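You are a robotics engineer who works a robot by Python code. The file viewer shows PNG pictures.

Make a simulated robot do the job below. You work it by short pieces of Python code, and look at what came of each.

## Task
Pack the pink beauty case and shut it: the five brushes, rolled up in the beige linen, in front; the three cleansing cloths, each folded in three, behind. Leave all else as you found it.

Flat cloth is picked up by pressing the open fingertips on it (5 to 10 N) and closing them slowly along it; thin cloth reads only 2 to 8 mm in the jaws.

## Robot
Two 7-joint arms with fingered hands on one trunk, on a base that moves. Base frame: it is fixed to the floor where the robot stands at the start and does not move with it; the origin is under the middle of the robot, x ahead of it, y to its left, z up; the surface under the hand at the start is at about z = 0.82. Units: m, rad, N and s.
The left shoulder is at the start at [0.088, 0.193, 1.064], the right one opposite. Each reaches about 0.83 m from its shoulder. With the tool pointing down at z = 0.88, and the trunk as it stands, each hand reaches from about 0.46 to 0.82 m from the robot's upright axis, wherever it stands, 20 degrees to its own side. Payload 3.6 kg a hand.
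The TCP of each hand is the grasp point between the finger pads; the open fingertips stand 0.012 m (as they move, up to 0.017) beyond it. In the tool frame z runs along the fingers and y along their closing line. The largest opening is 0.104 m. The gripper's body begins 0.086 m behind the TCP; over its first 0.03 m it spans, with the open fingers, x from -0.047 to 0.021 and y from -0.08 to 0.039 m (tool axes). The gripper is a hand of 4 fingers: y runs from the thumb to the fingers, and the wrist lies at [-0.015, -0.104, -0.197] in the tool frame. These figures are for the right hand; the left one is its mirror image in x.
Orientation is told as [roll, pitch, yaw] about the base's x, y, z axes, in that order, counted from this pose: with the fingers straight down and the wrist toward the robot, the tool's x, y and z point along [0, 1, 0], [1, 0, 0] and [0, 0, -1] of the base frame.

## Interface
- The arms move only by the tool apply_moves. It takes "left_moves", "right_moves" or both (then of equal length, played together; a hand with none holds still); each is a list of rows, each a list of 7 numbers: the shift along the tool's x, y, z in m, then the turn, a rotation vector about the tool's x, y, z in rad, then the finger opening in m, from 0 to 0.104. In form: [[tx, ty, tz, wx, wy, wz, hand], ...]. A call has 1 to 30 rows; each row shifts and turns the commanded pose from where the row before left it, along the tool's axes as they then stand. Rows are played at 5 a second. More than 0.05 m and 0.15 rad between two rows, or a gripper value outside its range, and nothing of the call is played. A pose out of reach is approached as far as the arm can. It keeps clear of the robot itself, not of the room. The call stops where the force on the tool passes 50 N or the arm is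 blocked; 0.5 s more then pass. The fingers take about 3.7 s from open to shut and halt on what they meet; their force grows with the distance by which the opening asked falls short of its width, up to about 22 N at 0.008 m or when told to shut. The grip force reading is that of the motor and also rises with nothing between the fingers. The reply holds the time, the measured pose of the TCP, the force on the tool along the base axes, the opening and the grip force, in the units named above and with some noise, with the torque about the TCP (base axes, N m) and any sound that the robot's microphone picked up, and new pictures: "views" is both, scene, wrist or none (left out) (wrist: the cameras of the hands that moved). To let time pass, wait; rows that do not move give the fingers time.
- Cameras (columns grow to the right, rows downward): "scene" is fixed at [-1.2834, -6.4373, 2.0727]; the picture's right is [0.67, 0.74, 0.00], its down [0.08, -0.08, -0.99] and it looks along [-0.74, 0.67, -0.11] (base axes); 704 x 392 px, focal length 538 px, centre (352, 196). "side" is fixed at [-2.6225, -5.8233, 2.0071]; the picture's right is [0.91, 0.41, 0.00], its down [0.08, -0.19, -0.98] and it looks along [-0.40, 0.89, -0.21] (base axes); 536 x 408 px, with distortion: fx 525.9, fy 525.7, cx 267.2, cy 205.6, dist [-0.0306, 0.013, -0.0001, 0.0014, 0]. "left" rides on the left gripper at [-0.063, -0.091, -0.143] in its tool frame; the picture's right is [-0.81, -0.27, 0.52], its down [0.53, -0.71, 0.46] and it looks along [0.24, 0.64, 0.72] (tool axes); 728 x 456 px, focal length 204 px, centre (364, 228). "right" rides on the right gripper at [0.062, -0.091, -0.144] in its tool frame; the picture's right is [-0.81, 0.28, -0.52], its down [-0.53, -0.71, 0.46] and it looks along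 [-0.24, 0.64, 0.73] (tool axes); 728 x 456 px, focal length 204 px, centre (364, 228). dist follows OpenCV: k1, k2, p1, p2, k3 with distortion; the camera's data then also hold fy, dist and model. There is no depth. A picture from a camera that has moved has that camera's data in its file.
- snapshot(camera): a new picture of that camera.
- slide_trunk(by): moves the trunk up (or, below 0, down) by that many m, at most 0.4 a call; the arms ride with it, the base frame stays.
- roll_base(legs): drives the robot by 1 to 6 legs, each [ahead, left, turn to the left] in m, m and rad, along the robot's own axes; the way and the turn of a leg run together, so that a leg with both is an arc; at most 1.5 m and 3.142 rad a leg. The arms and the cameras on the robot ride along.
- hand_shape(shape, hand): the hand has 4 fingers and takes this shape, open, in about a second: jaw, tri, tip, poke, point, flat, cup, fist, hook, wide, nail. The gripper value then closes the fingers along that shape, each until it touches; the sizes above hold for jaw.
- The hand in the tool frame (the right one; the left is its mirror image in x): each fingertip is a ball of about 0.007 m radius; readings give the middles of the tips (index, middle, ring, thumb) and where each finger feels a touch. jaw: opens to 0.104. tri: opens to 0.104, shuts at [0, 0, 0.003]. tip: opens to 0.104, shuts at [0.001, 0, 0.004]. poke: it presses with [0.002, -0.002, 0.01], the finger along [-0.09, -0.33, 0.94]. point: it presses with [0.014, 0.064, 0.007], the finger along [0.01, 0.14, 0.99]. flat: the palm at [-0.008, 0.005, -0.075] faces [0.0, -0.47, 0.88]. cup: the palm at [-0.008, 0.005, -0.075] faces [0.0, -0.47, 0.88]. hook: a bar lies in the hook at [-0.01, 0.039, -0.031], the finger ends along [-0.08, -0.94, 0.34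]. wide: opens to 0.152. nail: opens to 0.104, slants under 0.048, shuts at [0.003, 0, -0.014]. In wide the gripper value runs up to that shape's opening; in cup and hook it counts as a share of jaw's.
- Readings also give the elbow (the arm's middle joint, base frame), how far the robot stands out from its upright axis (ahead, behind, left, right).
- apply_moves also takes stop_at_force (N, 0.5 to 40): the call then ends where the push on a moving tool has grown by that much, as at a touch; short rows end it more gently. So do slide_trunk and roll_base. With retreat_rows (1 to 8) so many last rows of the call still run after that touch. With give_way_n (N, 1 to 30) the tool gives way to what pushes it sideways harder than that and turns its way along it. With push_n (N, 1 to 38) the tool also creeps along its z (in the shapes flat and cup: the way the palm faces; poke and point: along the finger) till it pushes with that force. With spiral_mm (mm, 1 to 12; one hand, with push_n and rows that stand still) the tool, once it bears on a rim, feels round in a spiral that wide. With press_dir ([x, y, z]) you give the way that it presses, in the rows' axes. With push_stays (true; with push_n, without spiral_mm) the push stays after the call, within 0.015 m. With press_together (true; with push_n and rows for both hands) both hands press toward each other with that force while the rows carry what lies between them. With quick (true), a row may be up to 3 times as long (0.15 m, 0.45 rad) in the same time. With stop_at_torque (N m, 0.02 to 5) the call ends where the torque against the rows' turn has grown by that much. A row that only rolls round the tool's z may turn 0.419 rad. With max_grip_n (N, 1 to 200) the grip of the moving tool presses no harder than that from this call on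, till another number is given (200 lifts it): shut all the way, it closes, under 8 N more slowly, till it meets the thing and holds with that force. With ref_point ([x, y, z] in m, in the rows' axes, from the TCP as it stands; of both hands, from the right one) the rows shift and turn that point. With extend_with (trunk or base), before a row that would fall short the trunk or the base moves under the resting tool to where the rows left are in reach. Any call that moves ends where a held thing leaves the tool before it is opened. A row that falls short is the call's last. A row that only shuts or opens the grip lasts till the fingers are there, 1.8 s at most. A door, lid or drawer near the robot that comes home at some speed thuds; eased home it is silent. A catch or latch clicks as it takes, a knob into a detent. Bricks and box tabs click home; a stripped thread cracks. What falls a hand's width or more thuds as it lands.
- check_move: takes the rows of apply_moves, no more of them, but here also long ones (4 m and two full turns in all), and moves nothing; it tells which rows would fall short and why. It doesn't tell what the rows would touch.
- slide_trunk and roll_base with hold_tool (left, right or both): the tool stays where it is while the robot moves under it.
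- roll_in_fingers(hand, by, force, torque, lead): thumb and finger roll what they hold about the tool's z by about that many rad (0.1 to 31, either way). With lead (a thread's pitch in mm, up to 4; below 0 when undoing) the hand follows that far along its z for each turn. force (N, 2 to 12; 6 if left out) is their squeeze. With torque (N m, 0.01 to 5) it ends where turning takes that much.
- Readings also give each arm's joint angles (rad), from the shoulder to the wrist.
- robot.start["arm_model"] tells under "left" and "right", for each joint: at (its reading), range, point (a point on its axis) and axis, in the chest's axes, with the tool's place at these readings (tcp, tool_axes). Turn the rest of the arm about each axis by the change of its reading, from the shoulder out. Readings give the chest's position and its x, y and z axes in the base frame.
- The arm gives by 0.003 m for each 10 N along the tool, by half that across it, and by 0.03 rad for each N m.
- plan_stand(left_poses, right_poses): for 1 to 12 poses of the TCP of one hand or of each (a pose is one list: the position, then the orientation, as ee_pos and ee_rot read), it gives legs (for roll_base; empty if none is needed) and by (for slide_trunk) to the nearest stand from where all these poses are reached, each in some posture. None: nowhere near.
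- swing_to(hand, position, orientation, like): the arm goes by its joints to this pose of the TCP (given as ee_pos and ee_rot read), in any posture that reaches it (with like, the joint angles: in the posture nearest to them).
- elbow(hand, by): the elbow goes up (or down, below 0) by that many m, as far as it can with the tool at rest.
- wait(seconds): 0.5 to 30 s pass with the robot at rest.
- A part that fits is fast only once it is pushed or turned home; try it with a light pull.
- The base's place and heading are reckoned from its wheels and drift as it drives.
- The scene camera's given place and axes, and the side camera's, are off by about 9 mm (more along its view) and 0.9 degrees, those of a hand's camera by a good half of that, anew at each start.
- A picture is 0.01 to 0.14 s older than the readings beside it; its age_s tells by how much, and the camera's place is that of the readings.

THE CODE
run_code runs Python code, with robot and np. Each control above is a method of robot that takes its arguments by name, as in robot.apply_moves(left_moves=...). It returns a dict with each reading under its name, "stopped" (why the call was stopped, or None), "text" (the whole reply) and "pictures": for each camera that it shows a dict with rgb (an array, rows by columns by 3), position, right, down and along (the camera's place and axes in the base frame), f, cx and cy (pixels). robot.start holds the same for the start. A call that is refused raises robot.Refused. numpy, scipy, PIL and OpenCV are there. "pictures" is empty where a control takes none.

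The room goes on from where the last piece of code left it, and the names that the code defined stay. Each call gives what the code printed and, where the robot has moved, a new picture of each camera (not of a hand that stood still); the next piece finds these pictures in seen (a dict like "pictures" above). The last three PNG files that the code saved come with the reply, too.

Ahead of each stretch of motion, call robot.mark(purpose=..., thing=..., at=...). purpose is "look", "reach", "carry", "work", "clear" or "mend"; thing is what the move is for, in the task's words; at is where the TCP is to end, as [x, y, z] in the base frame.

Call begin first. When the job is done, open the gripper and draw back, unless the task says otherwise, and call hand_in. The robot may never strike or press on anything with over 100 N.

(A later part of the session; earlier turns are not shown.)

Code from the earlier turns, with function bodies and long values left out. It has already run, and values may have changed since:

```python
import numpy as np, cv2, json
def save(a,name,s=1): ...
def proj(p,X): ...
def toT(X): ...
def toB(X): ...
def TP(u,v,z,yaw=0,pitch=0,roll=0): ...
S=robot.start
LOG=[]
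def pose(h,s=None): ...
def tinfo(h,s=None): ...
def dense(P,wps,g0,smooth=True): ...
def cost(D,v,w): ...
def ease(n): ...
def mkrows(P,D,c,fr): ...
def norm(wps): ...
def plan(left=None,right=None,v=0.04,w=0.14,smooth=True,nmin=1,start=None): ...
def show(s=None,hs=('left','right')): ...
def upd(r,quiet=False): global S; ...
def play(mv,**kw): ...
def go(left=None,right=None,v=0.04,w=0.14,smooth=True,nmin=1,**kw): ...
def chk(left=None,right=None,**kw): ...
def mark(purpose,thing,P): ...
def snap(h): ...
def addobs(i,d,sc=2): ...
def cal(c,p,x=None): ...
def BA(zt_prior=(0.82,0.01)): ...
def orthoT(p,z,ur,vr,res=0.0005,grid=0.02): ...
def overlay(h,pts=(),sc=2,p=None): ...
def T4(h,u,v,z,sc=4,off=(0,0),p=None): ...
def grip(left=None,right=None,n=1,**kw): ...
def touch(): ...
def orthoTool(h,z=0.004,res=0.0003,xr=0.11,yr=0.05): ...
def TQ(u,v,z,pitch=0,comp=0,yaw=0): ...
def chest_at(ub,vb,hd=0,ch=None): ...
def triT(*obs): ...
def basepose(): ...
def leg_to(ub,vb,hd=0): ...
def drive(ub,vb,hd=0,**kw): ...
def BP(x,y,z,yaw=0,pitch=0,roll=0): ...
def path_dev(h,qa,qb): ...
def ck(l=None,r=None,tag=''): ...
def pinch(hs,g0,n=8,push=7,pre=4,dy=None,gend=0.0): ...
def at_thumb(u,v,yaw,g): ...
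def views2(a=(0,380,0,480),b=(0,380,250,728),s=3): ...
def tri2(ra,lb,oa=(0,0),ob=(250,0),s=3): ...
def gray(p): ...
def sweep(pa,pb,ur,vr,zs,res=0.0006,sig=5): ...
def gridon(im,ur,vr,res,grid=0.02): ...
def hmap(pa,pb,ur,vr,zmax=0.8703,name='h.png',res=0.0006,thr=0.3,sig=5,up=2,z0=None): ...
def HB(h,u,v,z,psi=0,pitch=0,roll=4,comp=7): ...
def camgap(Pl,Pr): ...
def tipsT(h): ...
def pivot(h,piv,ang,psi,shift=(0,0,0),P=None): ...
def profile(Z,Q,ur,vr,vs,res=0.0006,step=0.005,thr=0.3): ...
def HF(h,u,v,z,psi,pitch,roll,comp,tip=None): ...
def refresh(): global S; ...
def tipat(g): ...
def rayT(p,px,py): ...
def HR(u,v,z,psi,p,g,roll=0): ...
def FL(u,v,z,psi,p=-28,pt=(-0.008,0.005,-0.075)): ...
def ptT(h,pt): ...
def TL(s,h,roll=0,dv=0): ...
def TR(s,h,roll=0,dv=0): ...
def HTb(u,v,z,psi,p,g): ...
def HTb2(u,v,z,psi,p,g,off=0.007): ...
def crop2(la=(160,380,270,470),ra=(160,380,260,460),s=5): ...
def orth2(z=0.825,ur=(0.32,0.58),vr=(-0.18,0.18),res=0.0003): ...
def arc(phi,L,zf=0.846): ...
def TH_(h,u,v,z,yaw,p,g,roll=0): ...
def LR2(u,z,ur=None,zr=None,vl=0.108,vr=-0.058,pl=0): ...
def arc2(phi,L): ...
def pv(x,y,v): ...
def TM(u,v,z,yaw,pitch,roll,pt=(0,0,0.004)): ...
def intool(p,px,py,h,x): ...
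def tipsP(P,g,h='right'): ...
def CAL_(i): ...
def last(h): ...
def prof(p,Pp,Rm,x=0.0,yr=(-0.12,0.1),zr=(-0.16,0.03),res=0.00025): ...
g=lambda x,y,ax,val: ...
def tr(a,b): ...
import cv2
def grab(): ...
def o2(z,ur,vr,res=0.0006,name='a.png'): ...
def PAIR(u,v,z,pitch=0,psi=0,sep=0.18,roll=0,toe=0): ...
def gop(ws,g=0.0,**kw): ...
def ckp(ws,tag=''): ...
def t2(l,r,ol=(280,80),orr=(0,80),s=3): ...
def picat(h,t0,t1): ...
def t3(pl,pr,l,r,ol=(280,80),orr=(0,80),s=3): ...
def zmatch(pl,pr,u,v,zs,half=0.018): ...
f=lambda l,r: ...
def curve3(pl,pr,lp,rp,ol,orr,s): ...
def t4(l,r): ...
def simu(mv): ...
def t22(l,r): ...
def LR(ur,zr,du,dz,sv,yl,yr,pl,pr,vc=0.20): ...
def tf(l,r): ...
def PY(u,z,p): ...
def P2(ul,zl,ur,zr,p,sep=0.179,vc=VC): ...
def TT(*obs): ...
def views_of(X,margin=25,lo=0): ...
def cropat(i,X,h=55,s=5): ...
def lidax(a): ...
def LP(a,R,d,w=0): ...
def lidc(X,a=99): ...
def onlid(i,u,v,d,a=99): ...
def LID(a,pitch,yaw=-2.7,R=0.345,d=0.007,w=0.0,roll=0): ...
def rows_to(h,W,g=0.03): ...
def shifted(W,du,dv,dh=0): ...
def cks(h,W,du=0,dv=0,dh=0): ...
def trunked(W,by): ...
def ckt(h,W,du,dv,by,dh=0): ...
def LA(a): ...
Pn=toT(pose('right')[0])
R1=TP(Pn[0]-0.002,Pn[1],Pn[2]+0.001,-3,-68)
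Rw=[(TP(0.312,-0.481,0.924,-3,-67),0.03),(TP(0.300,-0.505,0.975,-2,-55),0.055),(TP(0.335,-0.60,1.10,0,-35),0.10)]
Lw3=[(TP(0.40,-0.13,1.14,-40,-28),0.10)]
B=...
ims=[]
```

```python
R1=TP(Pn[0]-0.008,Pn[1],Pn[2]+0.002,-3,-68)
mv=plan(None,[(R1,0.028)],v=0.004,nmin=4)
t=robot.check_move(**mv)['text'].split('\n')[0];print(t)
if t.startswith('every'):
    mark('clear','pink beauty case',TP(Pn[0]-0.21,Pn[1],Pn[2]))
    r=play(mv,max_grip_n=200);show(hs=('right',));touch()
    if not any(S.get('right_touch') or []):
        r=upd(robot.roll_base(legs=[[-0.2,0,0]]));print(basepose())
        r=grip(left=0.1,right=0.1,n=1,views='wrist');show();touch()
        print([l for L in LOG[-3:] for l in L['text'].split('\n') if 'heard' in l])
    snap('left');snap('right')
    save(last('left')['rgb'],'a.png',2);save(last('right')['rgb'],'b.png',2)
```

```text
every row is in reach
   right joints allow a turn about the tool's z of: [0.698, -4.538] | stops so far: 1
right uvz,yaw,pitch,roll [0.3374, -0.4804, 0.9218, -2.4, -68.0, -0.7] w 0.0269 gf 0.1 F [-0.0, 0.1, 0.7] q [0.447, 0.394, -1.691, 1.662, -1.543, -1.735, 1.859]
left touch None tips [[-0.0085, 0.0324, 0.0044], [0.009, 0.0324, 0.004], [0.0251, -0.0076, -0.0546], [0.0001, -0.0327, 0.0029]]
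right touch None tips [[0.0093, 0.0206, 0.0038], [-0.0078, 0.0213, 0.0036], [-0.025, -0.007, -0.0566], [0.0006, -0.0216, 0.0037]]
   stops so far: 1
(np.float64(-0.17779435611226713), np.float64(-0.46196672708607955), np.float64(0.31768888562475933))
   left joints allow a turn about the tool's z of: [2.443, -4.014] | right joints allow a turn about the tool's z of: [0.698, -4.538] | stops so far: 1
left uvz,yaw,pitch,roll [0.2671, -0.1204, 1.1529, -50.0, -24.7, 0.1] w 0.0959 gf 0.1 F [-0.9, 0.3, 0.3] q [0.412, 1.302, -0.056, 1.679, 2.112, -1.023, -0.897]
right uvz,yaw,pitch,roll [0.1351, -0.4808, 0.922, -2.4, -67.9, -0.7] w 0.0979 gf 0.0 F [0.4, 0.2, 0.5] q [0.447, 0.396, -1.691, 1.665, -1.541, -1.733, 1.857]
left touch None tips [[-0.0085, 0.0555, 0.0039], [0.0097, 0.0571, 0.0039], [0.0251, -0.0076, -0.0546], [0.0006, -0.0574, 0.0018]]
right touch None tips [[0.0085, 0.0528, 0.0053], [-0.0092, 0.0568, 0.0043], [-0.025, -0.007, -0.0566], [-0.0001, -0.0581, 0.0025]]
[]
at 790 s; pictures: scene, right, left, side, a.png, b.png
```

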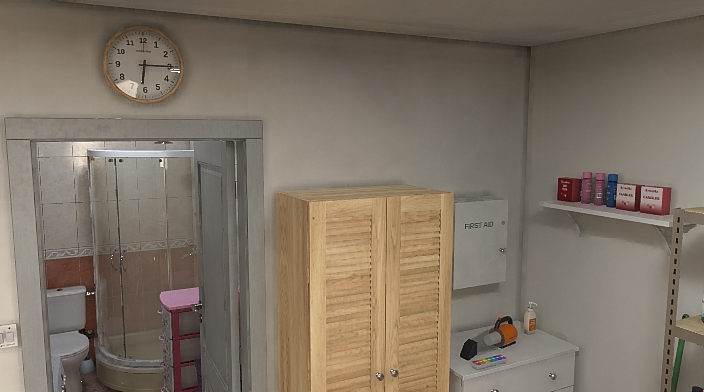

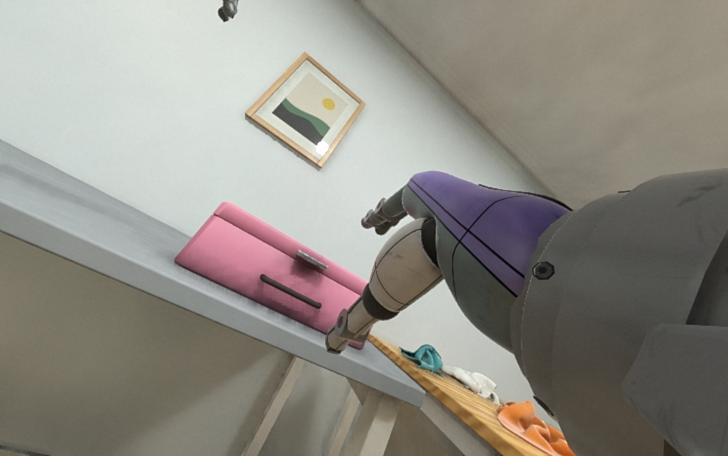

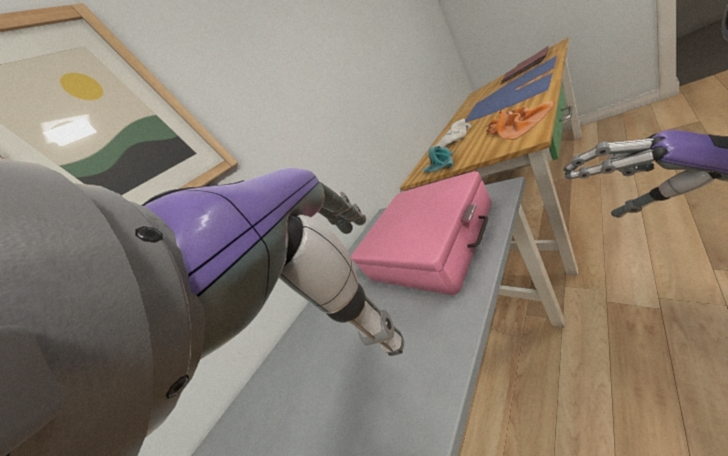

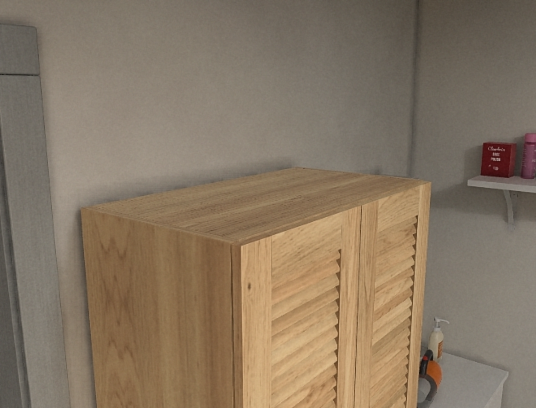

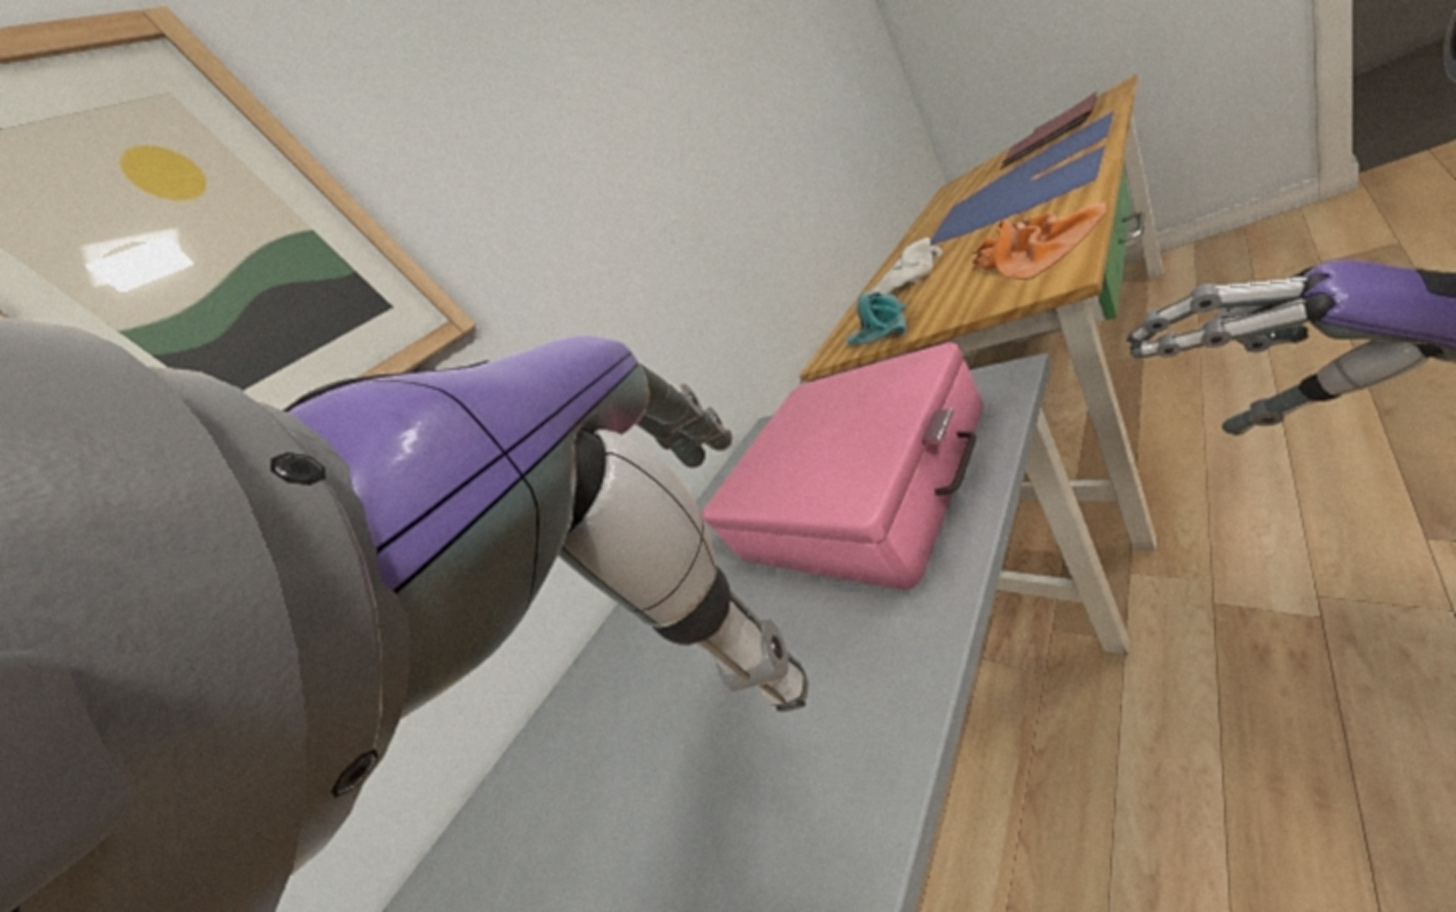

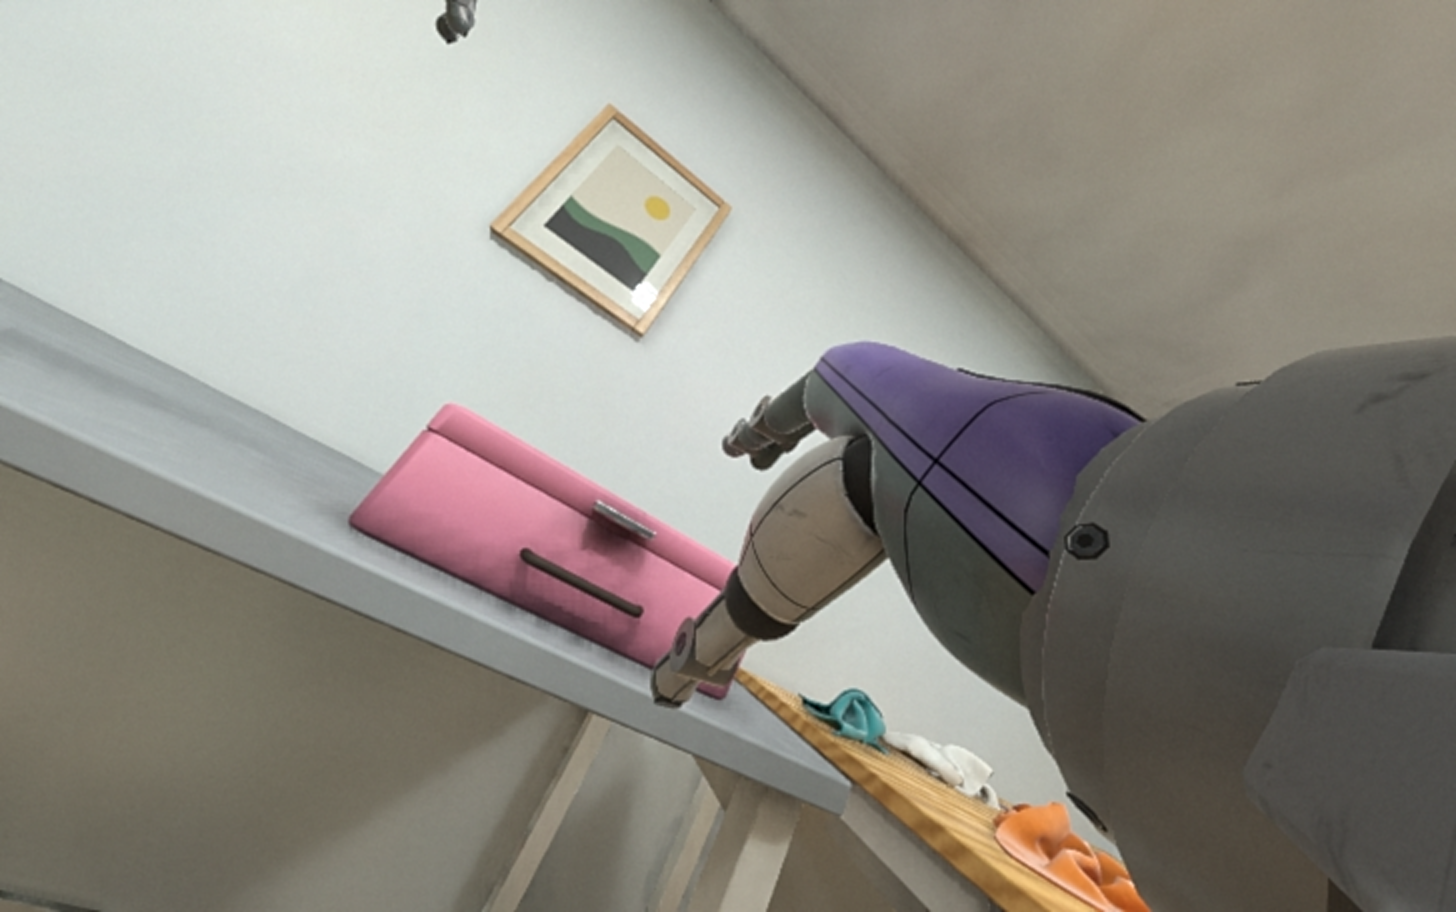

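Request:
hand_in()

```text
Handed in.
```

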